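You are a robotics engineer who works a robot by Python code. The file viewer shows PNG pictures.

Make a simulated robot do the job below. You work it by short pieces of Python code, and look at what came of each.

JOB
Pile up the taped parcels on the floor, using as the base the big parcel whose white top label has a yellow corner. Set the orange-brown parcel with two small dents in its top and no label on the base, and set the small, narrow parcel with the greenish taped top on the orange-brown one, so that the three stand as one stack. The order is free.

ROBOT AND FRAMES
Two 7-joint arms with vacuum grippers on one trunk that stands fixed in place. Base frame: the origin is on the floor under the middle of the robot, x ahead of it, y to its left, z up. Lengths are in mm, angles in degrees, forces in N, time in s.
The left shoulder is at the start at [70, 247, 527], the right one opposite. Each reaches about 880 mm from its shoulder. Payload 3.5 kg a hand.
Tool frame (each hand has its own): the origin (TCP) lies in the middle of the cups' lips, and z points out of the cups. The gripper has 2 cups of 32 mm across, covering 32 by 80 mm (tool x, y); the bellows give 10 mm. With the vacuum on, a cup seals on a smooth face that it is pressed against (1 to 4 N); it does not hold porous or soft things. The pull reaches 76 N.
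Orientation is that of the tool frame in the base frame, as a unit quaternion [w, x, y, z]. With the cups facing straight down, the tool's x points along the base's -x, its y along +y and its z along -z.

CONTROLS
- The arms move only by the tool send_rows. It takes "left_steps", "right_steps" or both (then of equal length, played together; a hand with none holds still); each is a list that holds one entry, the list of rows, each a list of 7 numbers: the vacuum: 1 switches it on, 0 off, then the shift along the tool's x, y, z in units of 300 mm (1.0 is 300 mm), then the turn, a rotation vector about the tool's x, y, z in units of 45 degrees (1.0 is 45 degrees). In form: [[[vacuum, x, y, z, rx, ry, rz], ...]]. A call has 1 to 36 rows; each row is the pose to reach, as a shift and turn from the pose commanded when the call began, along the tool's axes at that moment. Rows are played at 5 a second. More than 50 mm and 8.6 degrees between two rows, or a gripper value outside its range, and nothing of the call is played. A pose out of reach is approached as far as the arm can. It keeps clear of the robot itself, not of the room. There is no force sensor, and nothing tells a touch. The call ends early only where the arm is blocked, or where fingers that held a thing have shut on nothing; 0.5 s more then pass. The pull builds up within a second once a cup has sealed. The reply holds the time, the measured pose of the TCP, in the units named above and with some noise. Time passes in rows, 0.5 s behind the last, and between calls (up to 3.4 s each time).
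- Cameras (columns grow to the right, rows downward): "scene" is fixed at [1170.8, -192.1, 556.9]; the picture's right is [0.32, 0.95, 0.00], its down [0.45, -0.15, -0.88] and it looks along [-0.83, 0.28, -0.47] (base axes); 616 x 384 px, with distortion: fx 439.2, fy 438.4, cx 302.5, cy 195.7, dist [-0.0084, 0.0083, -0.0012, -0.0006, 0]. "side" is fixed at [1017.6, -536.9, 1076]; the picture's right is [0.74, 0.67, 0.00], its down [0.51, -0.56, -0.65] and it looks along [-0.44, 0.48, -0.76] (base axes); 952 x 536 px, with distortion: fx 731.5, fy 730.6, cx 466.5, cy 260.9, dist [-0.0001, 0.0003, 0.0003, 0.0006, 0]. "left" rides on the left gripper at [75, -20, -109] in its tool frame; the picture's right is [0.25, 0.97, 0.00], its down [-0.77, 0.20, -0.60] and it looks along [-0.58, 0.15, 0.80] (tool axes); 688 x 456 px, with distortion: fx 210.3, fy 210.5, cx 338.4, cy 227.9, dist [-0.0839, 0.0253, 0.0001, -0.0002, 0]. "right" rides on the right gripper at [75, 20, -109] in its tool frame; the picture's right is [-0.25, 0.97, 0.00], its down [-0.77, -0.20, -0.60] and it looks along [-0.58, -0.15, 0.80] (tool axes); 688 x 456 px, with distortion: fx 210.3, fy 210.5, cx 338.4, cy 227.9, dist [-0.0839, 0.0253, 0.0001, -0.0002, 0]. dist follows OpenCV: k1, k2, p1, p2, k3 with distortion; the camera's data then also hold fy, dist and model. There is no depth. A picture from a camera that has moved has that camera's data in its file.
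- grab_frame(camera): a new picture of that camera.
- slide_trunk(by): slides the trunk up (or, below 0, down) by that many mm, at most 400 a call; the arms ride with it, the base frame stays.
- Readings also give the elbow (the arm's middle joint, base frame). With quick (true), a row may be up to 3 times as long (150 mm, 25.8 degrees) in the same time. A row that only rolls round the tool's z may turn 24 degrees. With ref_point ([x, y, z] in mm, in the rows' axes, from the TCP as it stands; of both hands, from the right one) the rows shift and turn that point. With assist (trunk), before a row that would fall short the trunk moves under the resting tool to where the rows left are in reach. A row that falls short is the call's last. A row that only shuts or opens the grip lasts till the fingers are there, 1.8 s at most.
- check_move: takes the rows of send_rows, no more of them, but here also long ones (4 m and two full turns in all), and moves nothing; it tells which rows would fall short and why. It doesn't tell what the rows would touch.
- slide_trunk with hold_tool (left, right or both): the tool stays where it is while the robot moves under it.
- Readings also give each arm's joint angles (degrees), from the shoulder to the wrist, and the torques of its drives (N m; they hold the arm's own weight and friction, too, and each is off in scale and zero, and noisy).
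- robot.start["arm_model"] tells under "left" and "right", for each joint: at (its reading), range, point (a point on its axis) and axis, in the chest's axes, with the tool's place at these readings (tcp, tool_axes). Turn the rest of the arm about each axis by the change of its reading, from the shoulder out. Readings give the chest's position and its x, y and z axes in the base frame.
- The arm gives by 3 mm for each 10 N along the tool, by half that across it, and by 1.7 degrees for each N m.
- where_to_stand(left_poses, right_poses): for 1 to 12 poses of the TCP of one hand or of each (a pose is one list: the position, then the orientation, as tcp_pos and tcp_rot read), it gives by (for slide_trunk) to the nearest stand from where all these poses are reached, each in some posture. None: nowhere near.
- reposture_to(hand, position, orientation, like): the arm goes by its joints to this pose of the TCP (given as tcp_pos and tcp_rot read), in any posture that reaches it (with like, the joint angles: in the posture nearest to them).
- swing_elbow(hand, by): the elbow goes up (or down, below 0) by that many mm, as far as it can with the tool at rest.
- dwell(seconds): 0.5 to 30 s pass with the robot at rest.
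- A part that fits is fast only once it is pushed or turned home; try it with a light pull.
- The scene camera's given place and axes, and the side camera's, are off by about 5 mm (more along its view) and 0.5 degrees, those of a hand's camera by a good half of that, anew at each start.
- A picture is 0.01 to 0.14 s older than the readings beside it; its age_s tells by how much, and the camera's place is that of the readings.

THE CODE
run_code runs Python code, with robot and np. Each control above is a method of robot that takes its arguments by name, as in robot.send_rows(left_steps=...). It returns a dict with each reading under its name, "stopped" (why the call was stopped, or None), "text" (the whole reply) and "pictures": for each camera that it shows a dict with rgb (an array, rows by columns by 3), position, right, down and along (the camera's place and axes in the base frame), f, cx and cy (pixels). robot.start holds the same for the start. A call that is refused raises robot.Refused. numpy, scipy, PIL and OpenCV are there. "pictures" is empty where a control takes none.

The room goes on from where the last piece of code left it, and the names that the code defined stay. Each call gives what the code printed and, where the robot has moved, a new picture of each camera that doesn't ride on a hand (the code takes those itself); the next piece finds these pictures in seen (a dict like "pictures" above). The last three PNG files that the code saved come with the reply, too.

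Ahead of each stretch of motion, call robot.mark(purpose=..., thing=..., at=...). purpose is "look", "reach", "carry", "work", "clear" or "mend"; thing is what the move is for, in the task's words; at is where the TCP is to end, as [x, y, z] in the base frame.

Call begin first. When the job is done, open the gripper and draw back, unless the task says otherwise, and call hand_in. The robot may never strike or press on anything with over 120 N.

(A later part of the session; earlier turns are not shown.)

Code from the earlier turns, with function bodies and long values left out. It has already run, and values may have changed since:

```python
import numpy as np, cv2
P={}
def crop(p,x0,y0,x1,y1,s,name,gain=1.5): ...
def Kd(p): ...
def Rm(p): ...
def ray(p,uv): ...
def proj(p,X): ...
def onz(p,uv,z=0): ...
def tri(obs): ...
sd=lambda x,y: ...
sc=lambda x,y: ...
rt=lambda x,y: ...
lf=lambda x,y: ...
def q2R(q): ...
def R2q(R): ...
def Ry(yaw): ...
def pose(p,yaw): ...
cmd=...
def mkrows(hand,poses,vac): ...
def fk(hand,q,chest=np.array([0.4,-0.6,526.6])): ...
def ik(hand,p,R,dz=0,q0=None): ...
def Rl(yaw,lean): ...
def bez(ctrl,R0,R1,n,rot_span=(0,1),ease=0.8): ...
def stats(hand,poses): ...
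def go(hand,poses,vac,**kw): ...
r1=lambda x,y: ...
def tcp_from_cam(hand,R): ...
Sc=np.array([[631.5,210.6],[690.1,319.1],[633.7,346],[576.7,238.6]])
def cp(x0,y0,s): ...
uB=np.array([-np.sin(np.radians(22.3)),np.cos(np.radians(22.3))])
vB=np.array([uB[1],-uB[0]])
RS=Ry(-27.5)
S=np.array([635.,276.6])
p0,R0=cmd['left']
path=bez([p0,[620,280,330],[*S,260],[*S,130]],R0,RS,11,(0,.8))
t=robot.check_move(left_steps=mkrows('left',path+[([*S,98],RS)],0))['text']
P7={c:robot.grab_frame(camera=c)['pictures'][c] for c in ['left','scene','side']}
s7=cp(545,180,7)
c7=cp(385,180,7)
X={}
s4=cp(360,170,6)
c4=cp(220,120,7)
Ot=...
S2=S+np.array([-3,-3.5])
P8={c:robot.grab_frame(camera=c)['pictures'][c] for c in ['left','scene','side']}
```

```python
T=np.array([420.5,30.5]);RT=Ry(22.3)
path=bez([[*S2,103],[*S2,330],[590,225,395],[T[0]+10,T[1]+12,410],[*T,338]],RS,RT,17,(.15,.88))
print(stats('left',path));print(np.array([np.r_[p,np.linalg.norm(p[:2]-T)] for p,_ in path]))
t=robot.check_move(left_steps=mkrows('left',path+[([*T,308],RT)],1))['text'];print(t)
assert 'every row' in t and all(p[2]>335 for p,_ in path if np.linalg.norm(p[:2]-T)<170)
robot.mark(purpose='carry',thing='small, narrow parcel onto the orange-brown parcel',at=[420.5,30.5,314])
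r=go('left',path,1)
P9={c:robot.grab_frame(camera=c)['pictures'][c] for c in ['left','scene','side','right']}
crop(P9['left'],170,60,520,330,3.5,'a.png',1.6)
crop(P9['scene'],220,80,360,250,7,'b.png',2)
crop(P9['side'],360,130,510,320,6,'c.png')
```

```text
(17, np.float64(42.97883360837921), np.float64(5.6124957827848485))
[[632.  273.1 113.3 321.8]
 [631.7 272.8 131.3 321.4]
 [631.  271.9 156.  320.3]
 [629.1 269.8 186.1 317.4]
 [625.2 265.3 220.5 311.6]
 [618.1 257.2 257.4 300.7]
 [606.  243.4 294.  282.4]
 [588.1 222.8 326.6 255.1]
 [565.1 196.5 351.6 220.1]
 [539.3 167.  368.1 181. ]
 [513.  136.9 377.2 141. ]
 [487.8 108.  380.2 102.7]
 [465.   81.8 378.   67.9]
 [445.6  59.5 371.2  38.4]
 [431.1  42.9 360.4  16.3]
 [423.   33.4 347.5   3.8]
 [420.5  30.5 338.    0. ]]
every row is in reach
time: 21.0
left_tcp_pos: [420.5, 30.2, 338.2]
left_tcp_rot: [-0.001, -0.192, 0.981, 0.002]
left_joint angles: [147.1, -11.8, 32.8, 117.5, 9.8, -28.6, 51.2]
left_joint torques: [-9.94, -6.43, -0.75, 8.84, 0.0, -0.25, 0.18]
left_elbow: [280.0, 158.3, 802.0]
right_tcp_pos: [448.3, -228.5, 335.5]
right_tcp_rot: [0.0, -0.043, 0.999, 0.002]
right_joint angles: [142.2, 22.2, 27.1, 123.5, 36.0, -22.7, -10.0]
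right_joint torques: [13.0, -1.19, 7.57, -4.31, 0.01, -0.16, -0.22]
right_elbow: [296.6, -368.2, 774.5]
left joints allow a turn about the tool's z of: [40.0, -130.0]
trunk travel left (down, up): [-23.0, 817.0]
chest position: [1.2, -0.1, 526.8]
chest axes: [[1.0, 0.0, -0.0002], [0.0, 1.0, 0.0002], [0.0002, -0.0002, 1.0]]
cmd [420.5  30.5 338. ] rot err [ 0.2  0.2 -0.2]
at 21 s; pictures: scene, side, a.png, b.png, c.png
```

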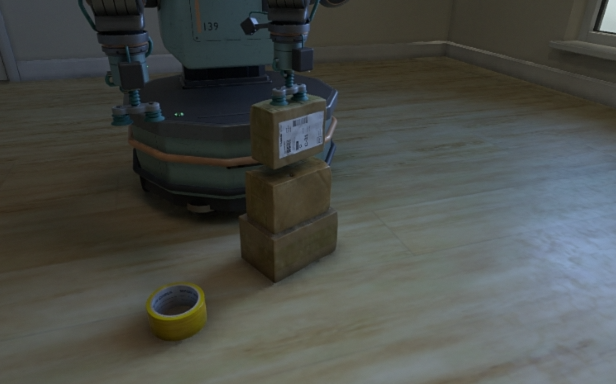

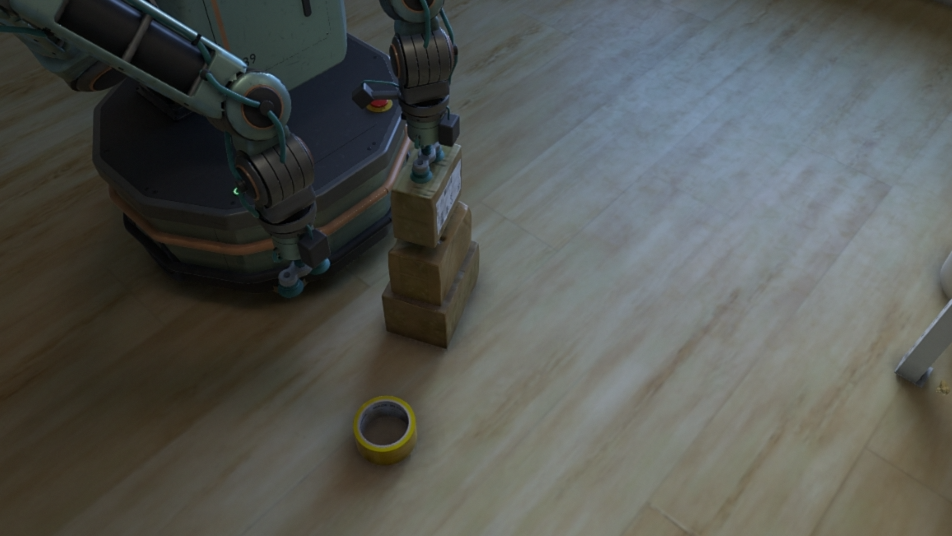

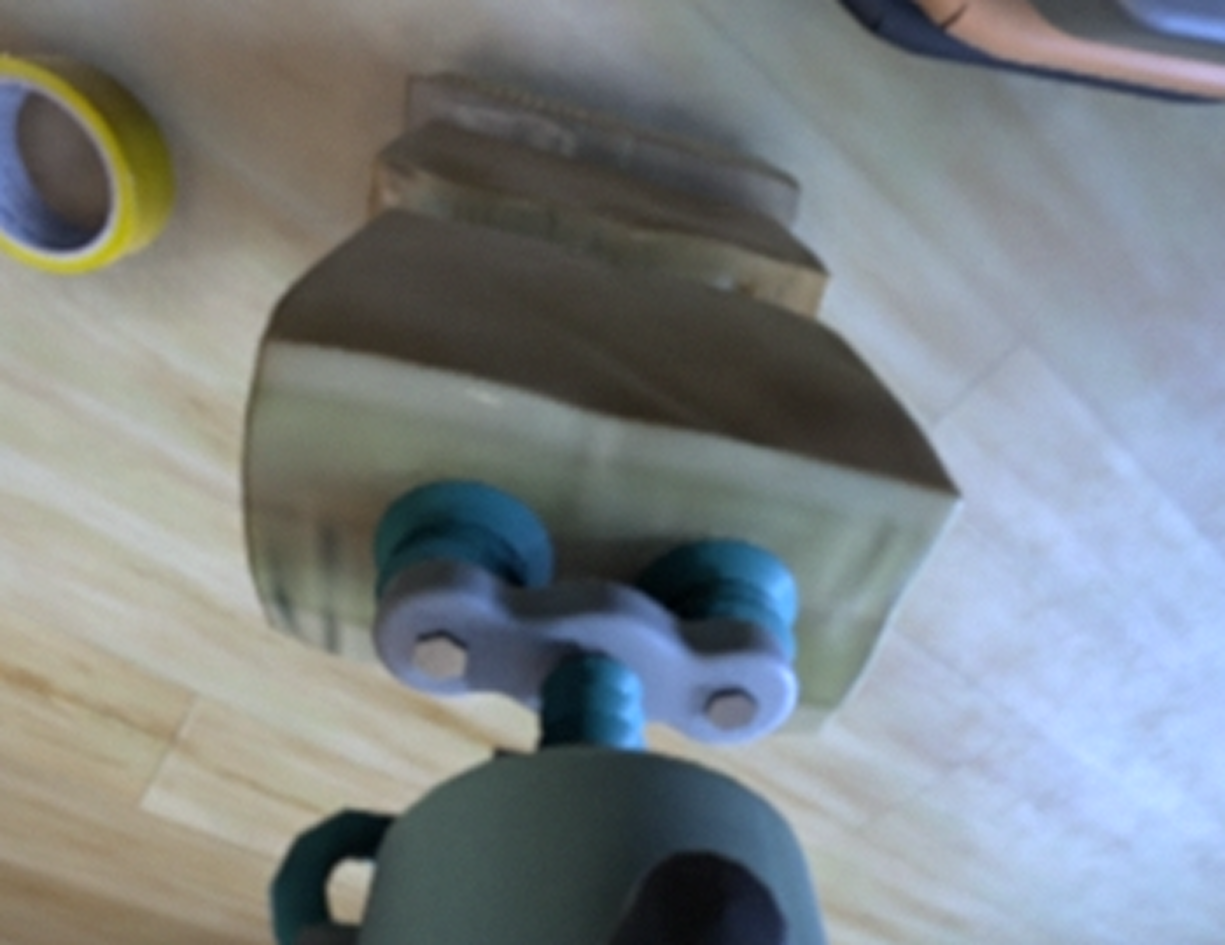

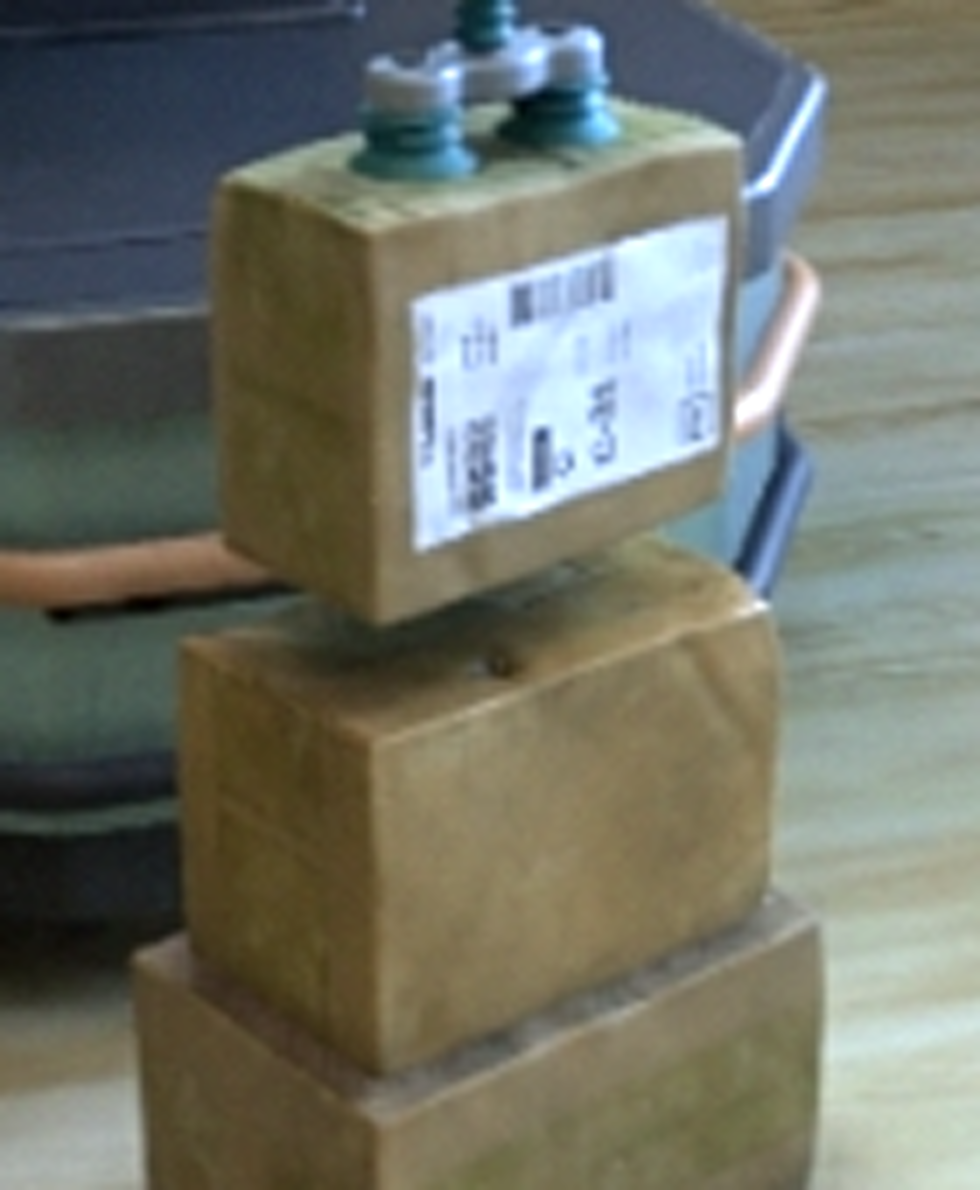

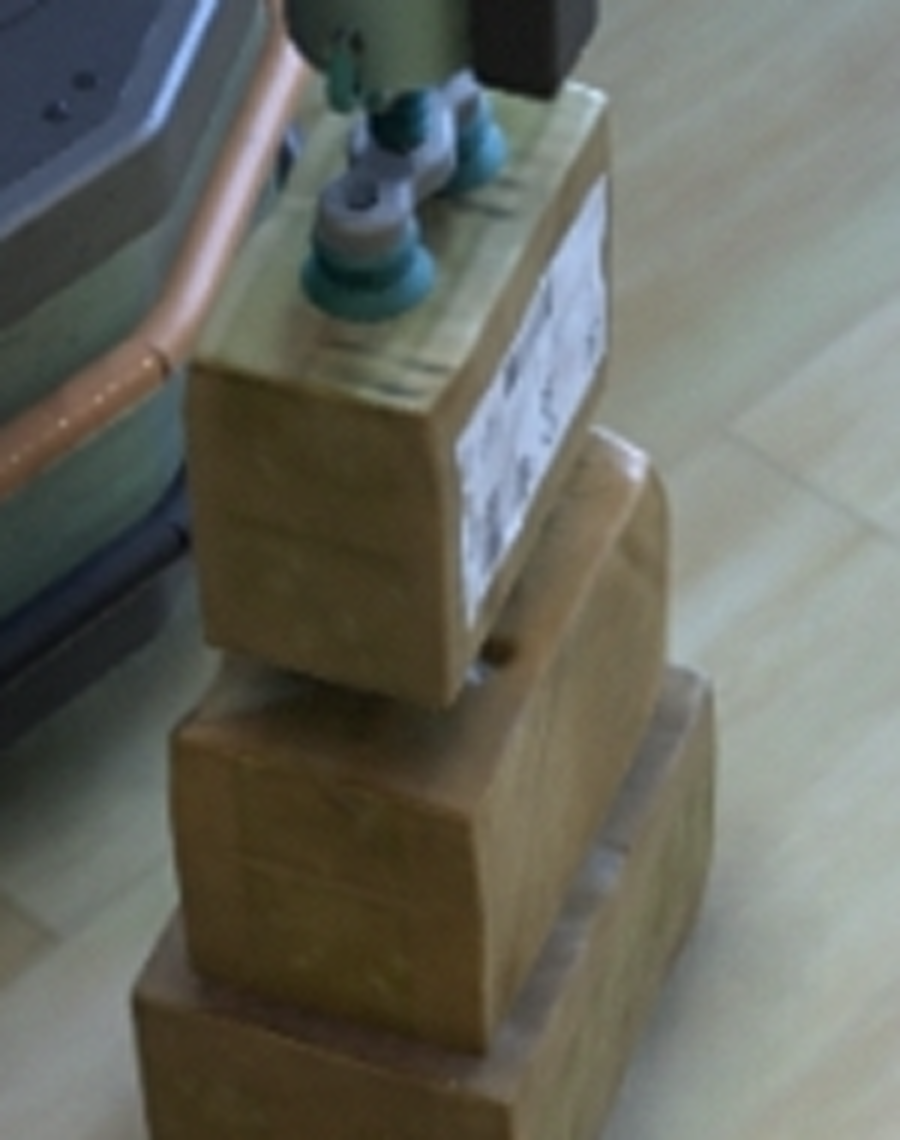

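```python
s9=cp(360,130,6);c9=cp(220,80,7)
for k,(a,b) in {'bot near':((448,709),(381,627)),'bot left':((206,641),(224,543)),'top near':((428,413),(372,233)),'top left':((192,359),(222,180)),'top right':((606,97),(742,139))}.items():
    X,e=tri([(P['side'],s9(*a)),(P['scene'],c9(*b))]);d=X[:2]-Ot.mean(0)[:2]
    print(k,X,e,round(d@uB,1),round(d@vB,1))
```

```text
bot near [472.5  -9.9 225.6] [1.8, 1.8] -60.1 32.8
bot left [410.2 -36.6 227.6] [1.8, 1.8] -61.2 -35.0
top near [468.6  -7.7 328.8] [1.7, 1.7] -56.6 30.0
top left [412.  -32.2 328.3] [2.1, 2.1] -57.8 -31.6
top right [422.2 106.8 329.3] [1.8, 1.8] 67.0 30.5
at 21 s; pictures: none, as the robot has not moved
```

```python
T2=T-4*uB+1*vB
r=go('left',[([*(T+(T2-T)*a),z],RT) for a,z in ((.5,330),(.9,322),(1,316),(1,312.5),(1,310.5))],1)
P10={c:robot.grab_frame(camera=c)['pictures'][c] for c in ['left','scene','side']}
crop(P10['scene'],220,80,360,250,7,'b.png',2)
crop(P10['side'],360,130,510,320,6,'c.png')
```

```text
time: 22.3
left_tcp_pos: [421.7, 27.5, 314.1]
left_tcp_rot: [-0.001, -0.193, 0.981, 0.001]
left_joint angles: [142.0, -11.0, 34.4, 116.6, 14.3, -25.3, 49.8]
left_joint torques: [-13.01, -8.28, -2.92, 8.83, -0.15, 0.16, 0.13]
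left_elbow: [304.1, 159.9, 783.4]
right_tcp_pos: [448.1, -228.5, 335.6]
right_tcp_rot: [0.0, -0.043, 0.999, 0.002]
right_joint angles: [141.8, 22.7, 27.8, 123.4, 36.8, -22.5, -10.2]
right_joint torques: [13.42, -1.86, 6.77, -3.95, -0.07, -0.18, -0.24]
right_elbow: [297.9, -368.0, 773.4]
left joints allow a turn about the tool's z of: [40.0, -130.0]
trunk travel left (down, up): [-23.0, 817.0]
chest position: [-0.3, 0.9, 528.4]
chest axes: [[1.0, 0.0001, 0.0006], [-0.0001, 1.0, 0.0001], [-0.0006, -0.0001, 1.0]]
cmd [422.9  27.2 310.5] rot err [ 0.1  0.1 -0. ]
at 22 s; pictures: scene, side, b.png, c.png
```

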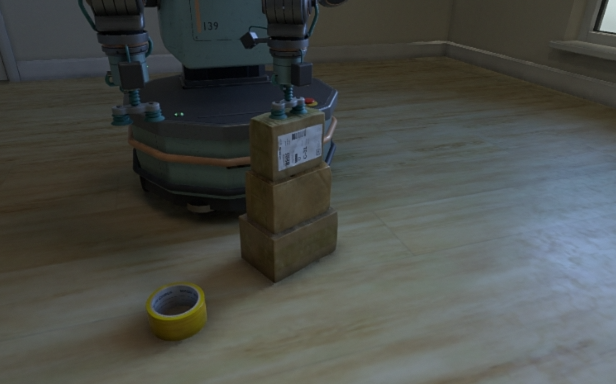

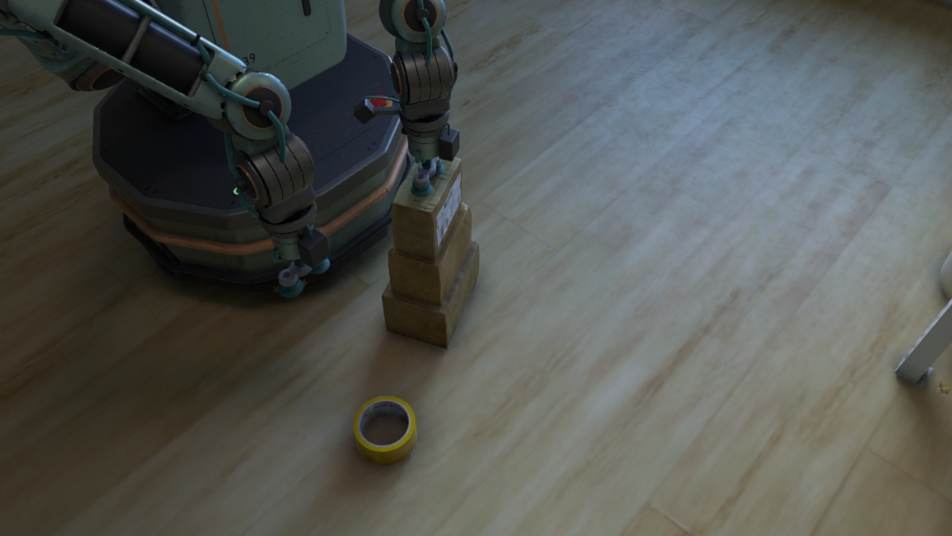

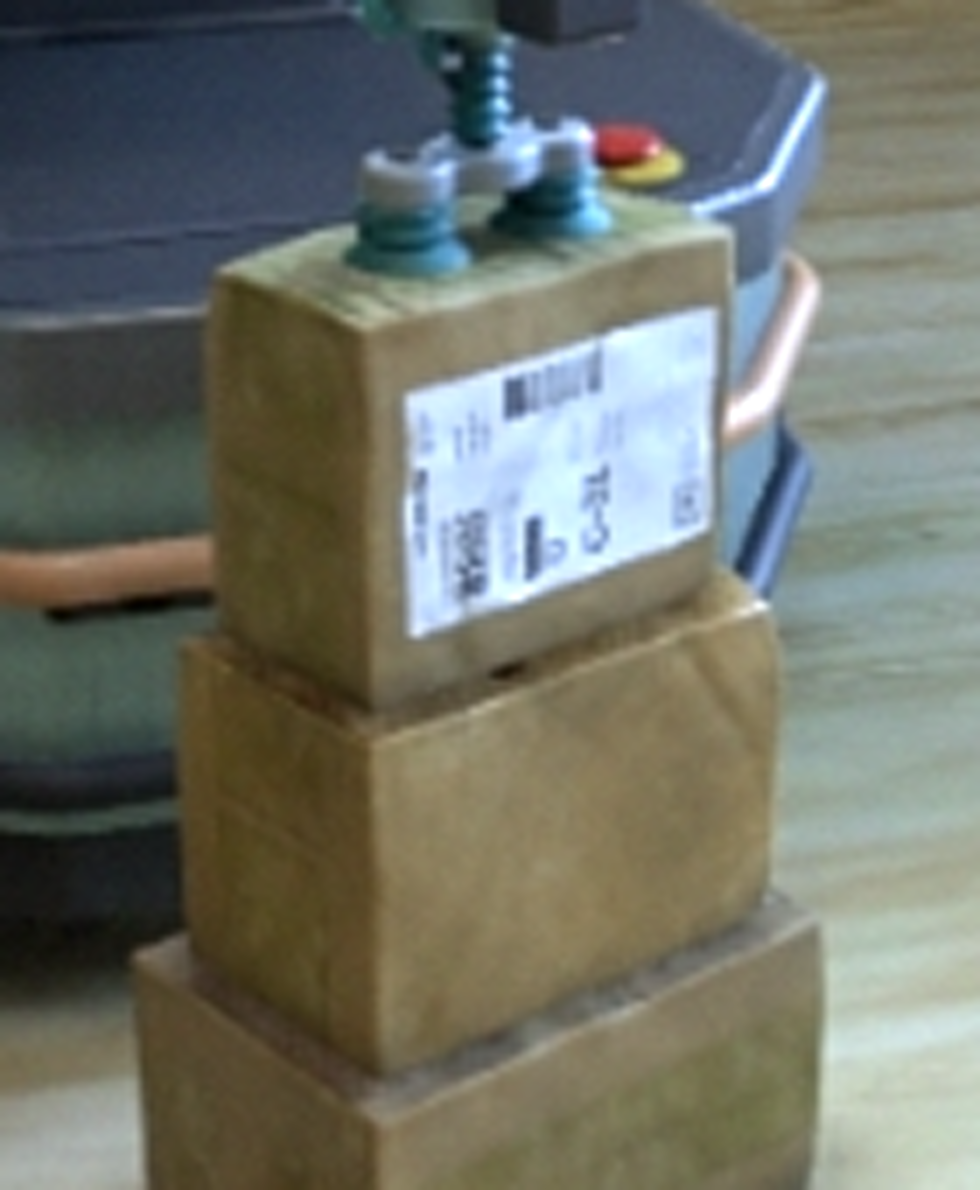

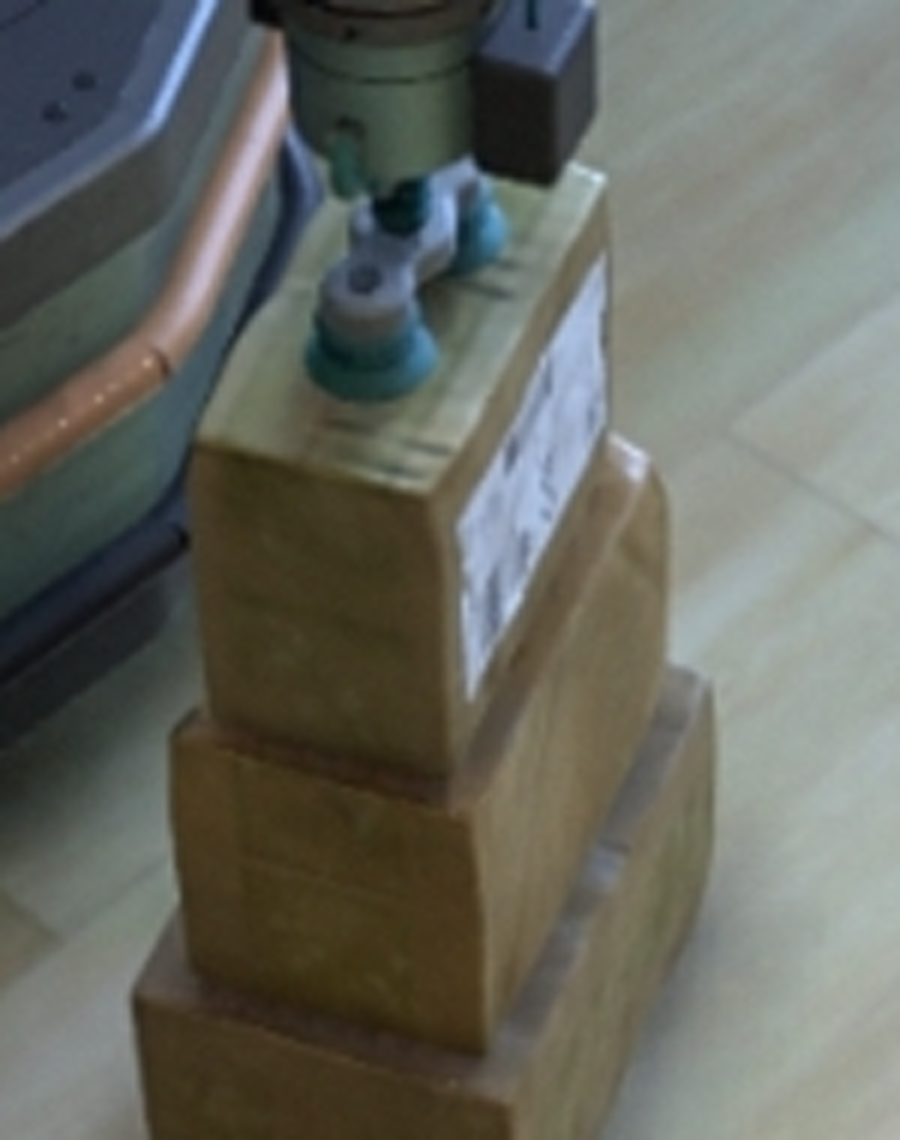

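```python
path=[([*T2,z],RT) for z in (311,311.5,312,313.5)]+bez([[*T2,313.5],[*T2,400],[440,110,425],[470,240,425]],RT,Ry(5),10,(.25,1))
t=robot.check_move(left_steps=mkrows('left',path,0))['text'];print(stats('left',path),t)
assert 'every row' in t
robot.mark(purpose='clear',thing='small, narrow parcel with the greenish taped top',at=[470,240,425])
r=go('left',path,0)
P11={c:robot.grab_frame(camera=c)['pictures'][c] for c in ['scene','side']}
crop(P11['scene'],220,95,360,290,6,'b.png',2)
crop(P11['side'],360,140,510,355,5,'c.png')
```

```text
(14, np.float64(38.023706171479546), np.float64(3.1924266666666683)) every row is in reach
time: 26.2
left_tcp_pos: [468.2, 240.0, 423.7]
left_tcp_rot: [0.001, -0.046, 0.999, -0.002]
left_joint angles: [158.0, 7.6, 9.2, 118.5, 13.4, -39.7, 2.3]
left_joint torques: [12.7, -2.08, 4.19, -1.61, 0.05, -0.12, 0.19]
left_elbow: [231.0, 289.7, 844.4]
right_tcp_pos: [448.3, -228.5, 335.5]
right_tcp_rot: [0.0, -0.043, 0.999, 0.002]
right_joint angles: [141.8, 22.7, 27.8, 123.4, 36.8, -22.5, -10.2]
right_joint torques: [12.89, -1.54, 6.91, -3.56, 0.06, -0.09, -0.27]
right_elbow: [297.9, -368.0, 773.4]
left joints allow a turn about the tool's z of: [180.0, -180.0]
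trunk travel left (down, up): [-23.0, 817.0]
chest position: [0.1, 1.0, 528.2]
chest axes: [[1.0, 0.0, -0.0002], [0.0, 1.0, 0.0], [0.0002, 0.0, 1.0]]
cmd [470. 240. 425.] rot err [-0.2 -0.1  0.3]
at 26 s; pictures: scene, side, b.png, c.png
```

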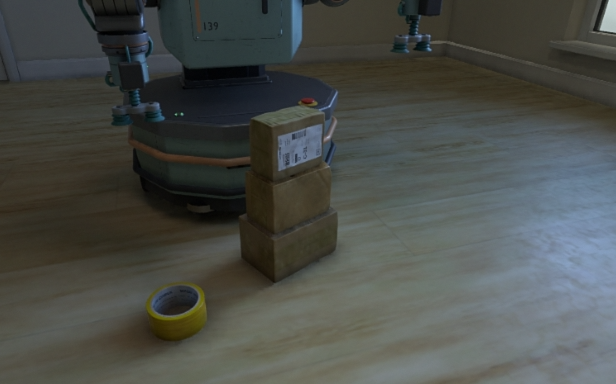

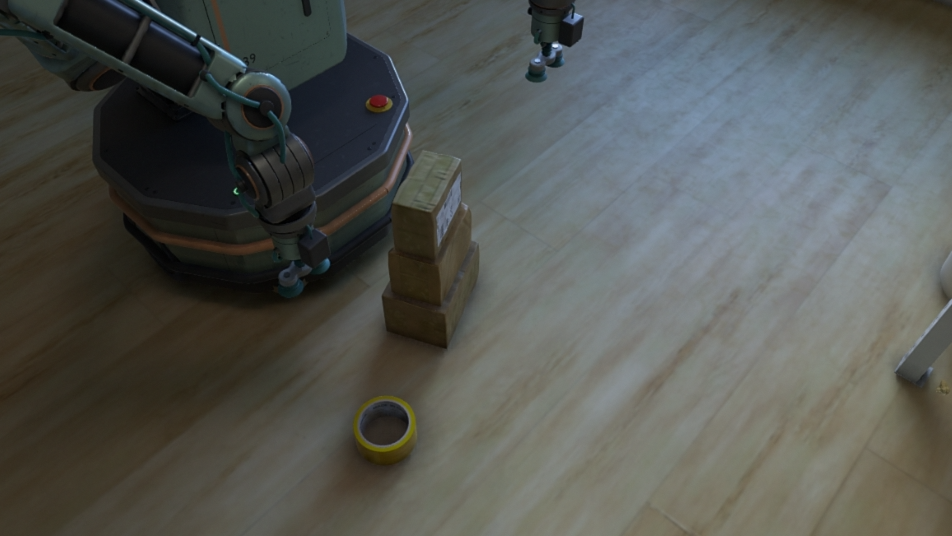

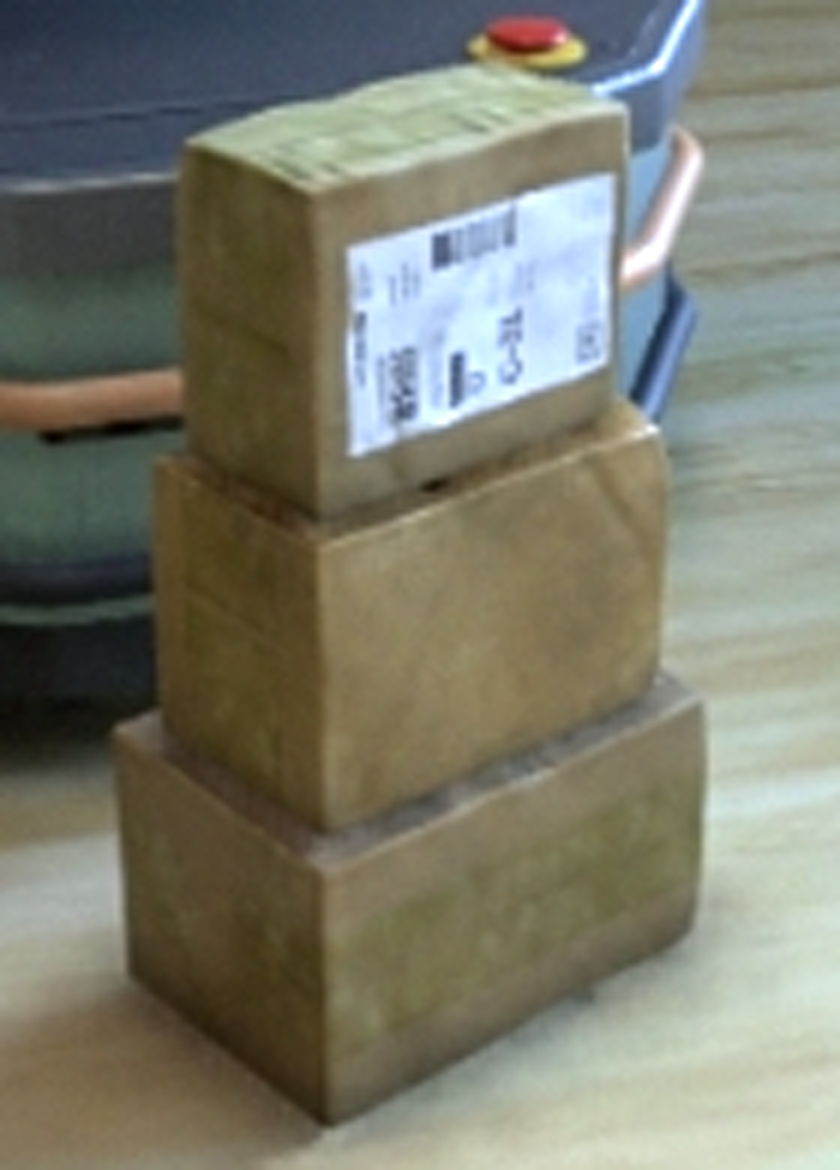

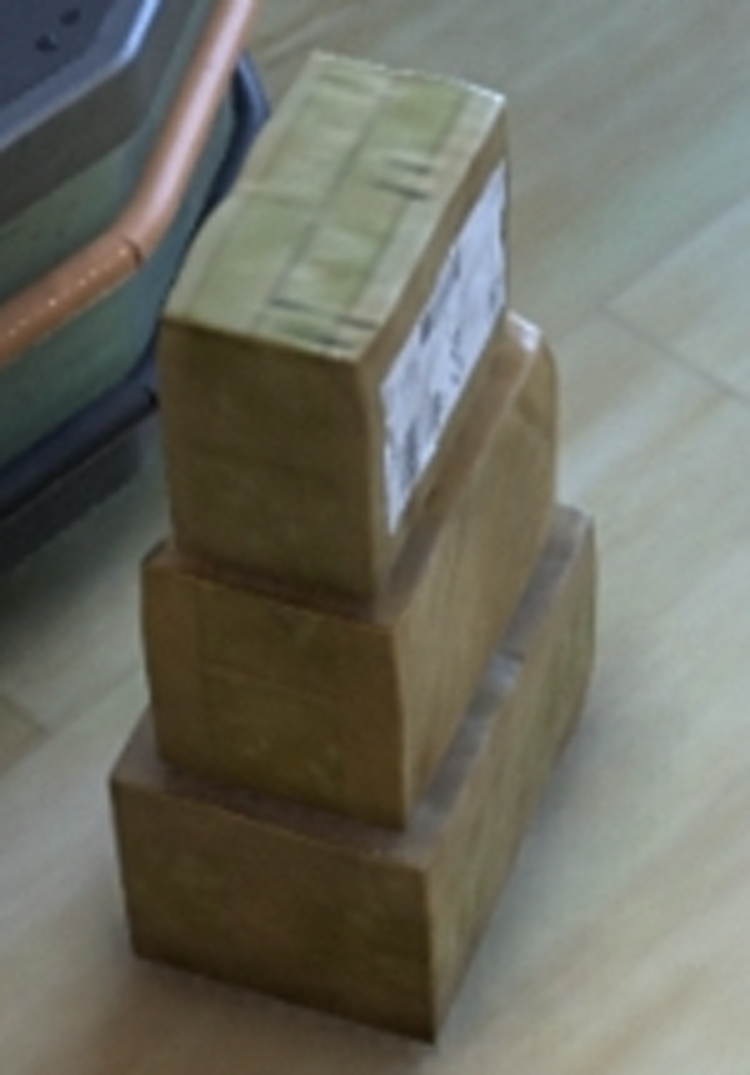

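Request:
hand_in()

```text
Handed in.
```

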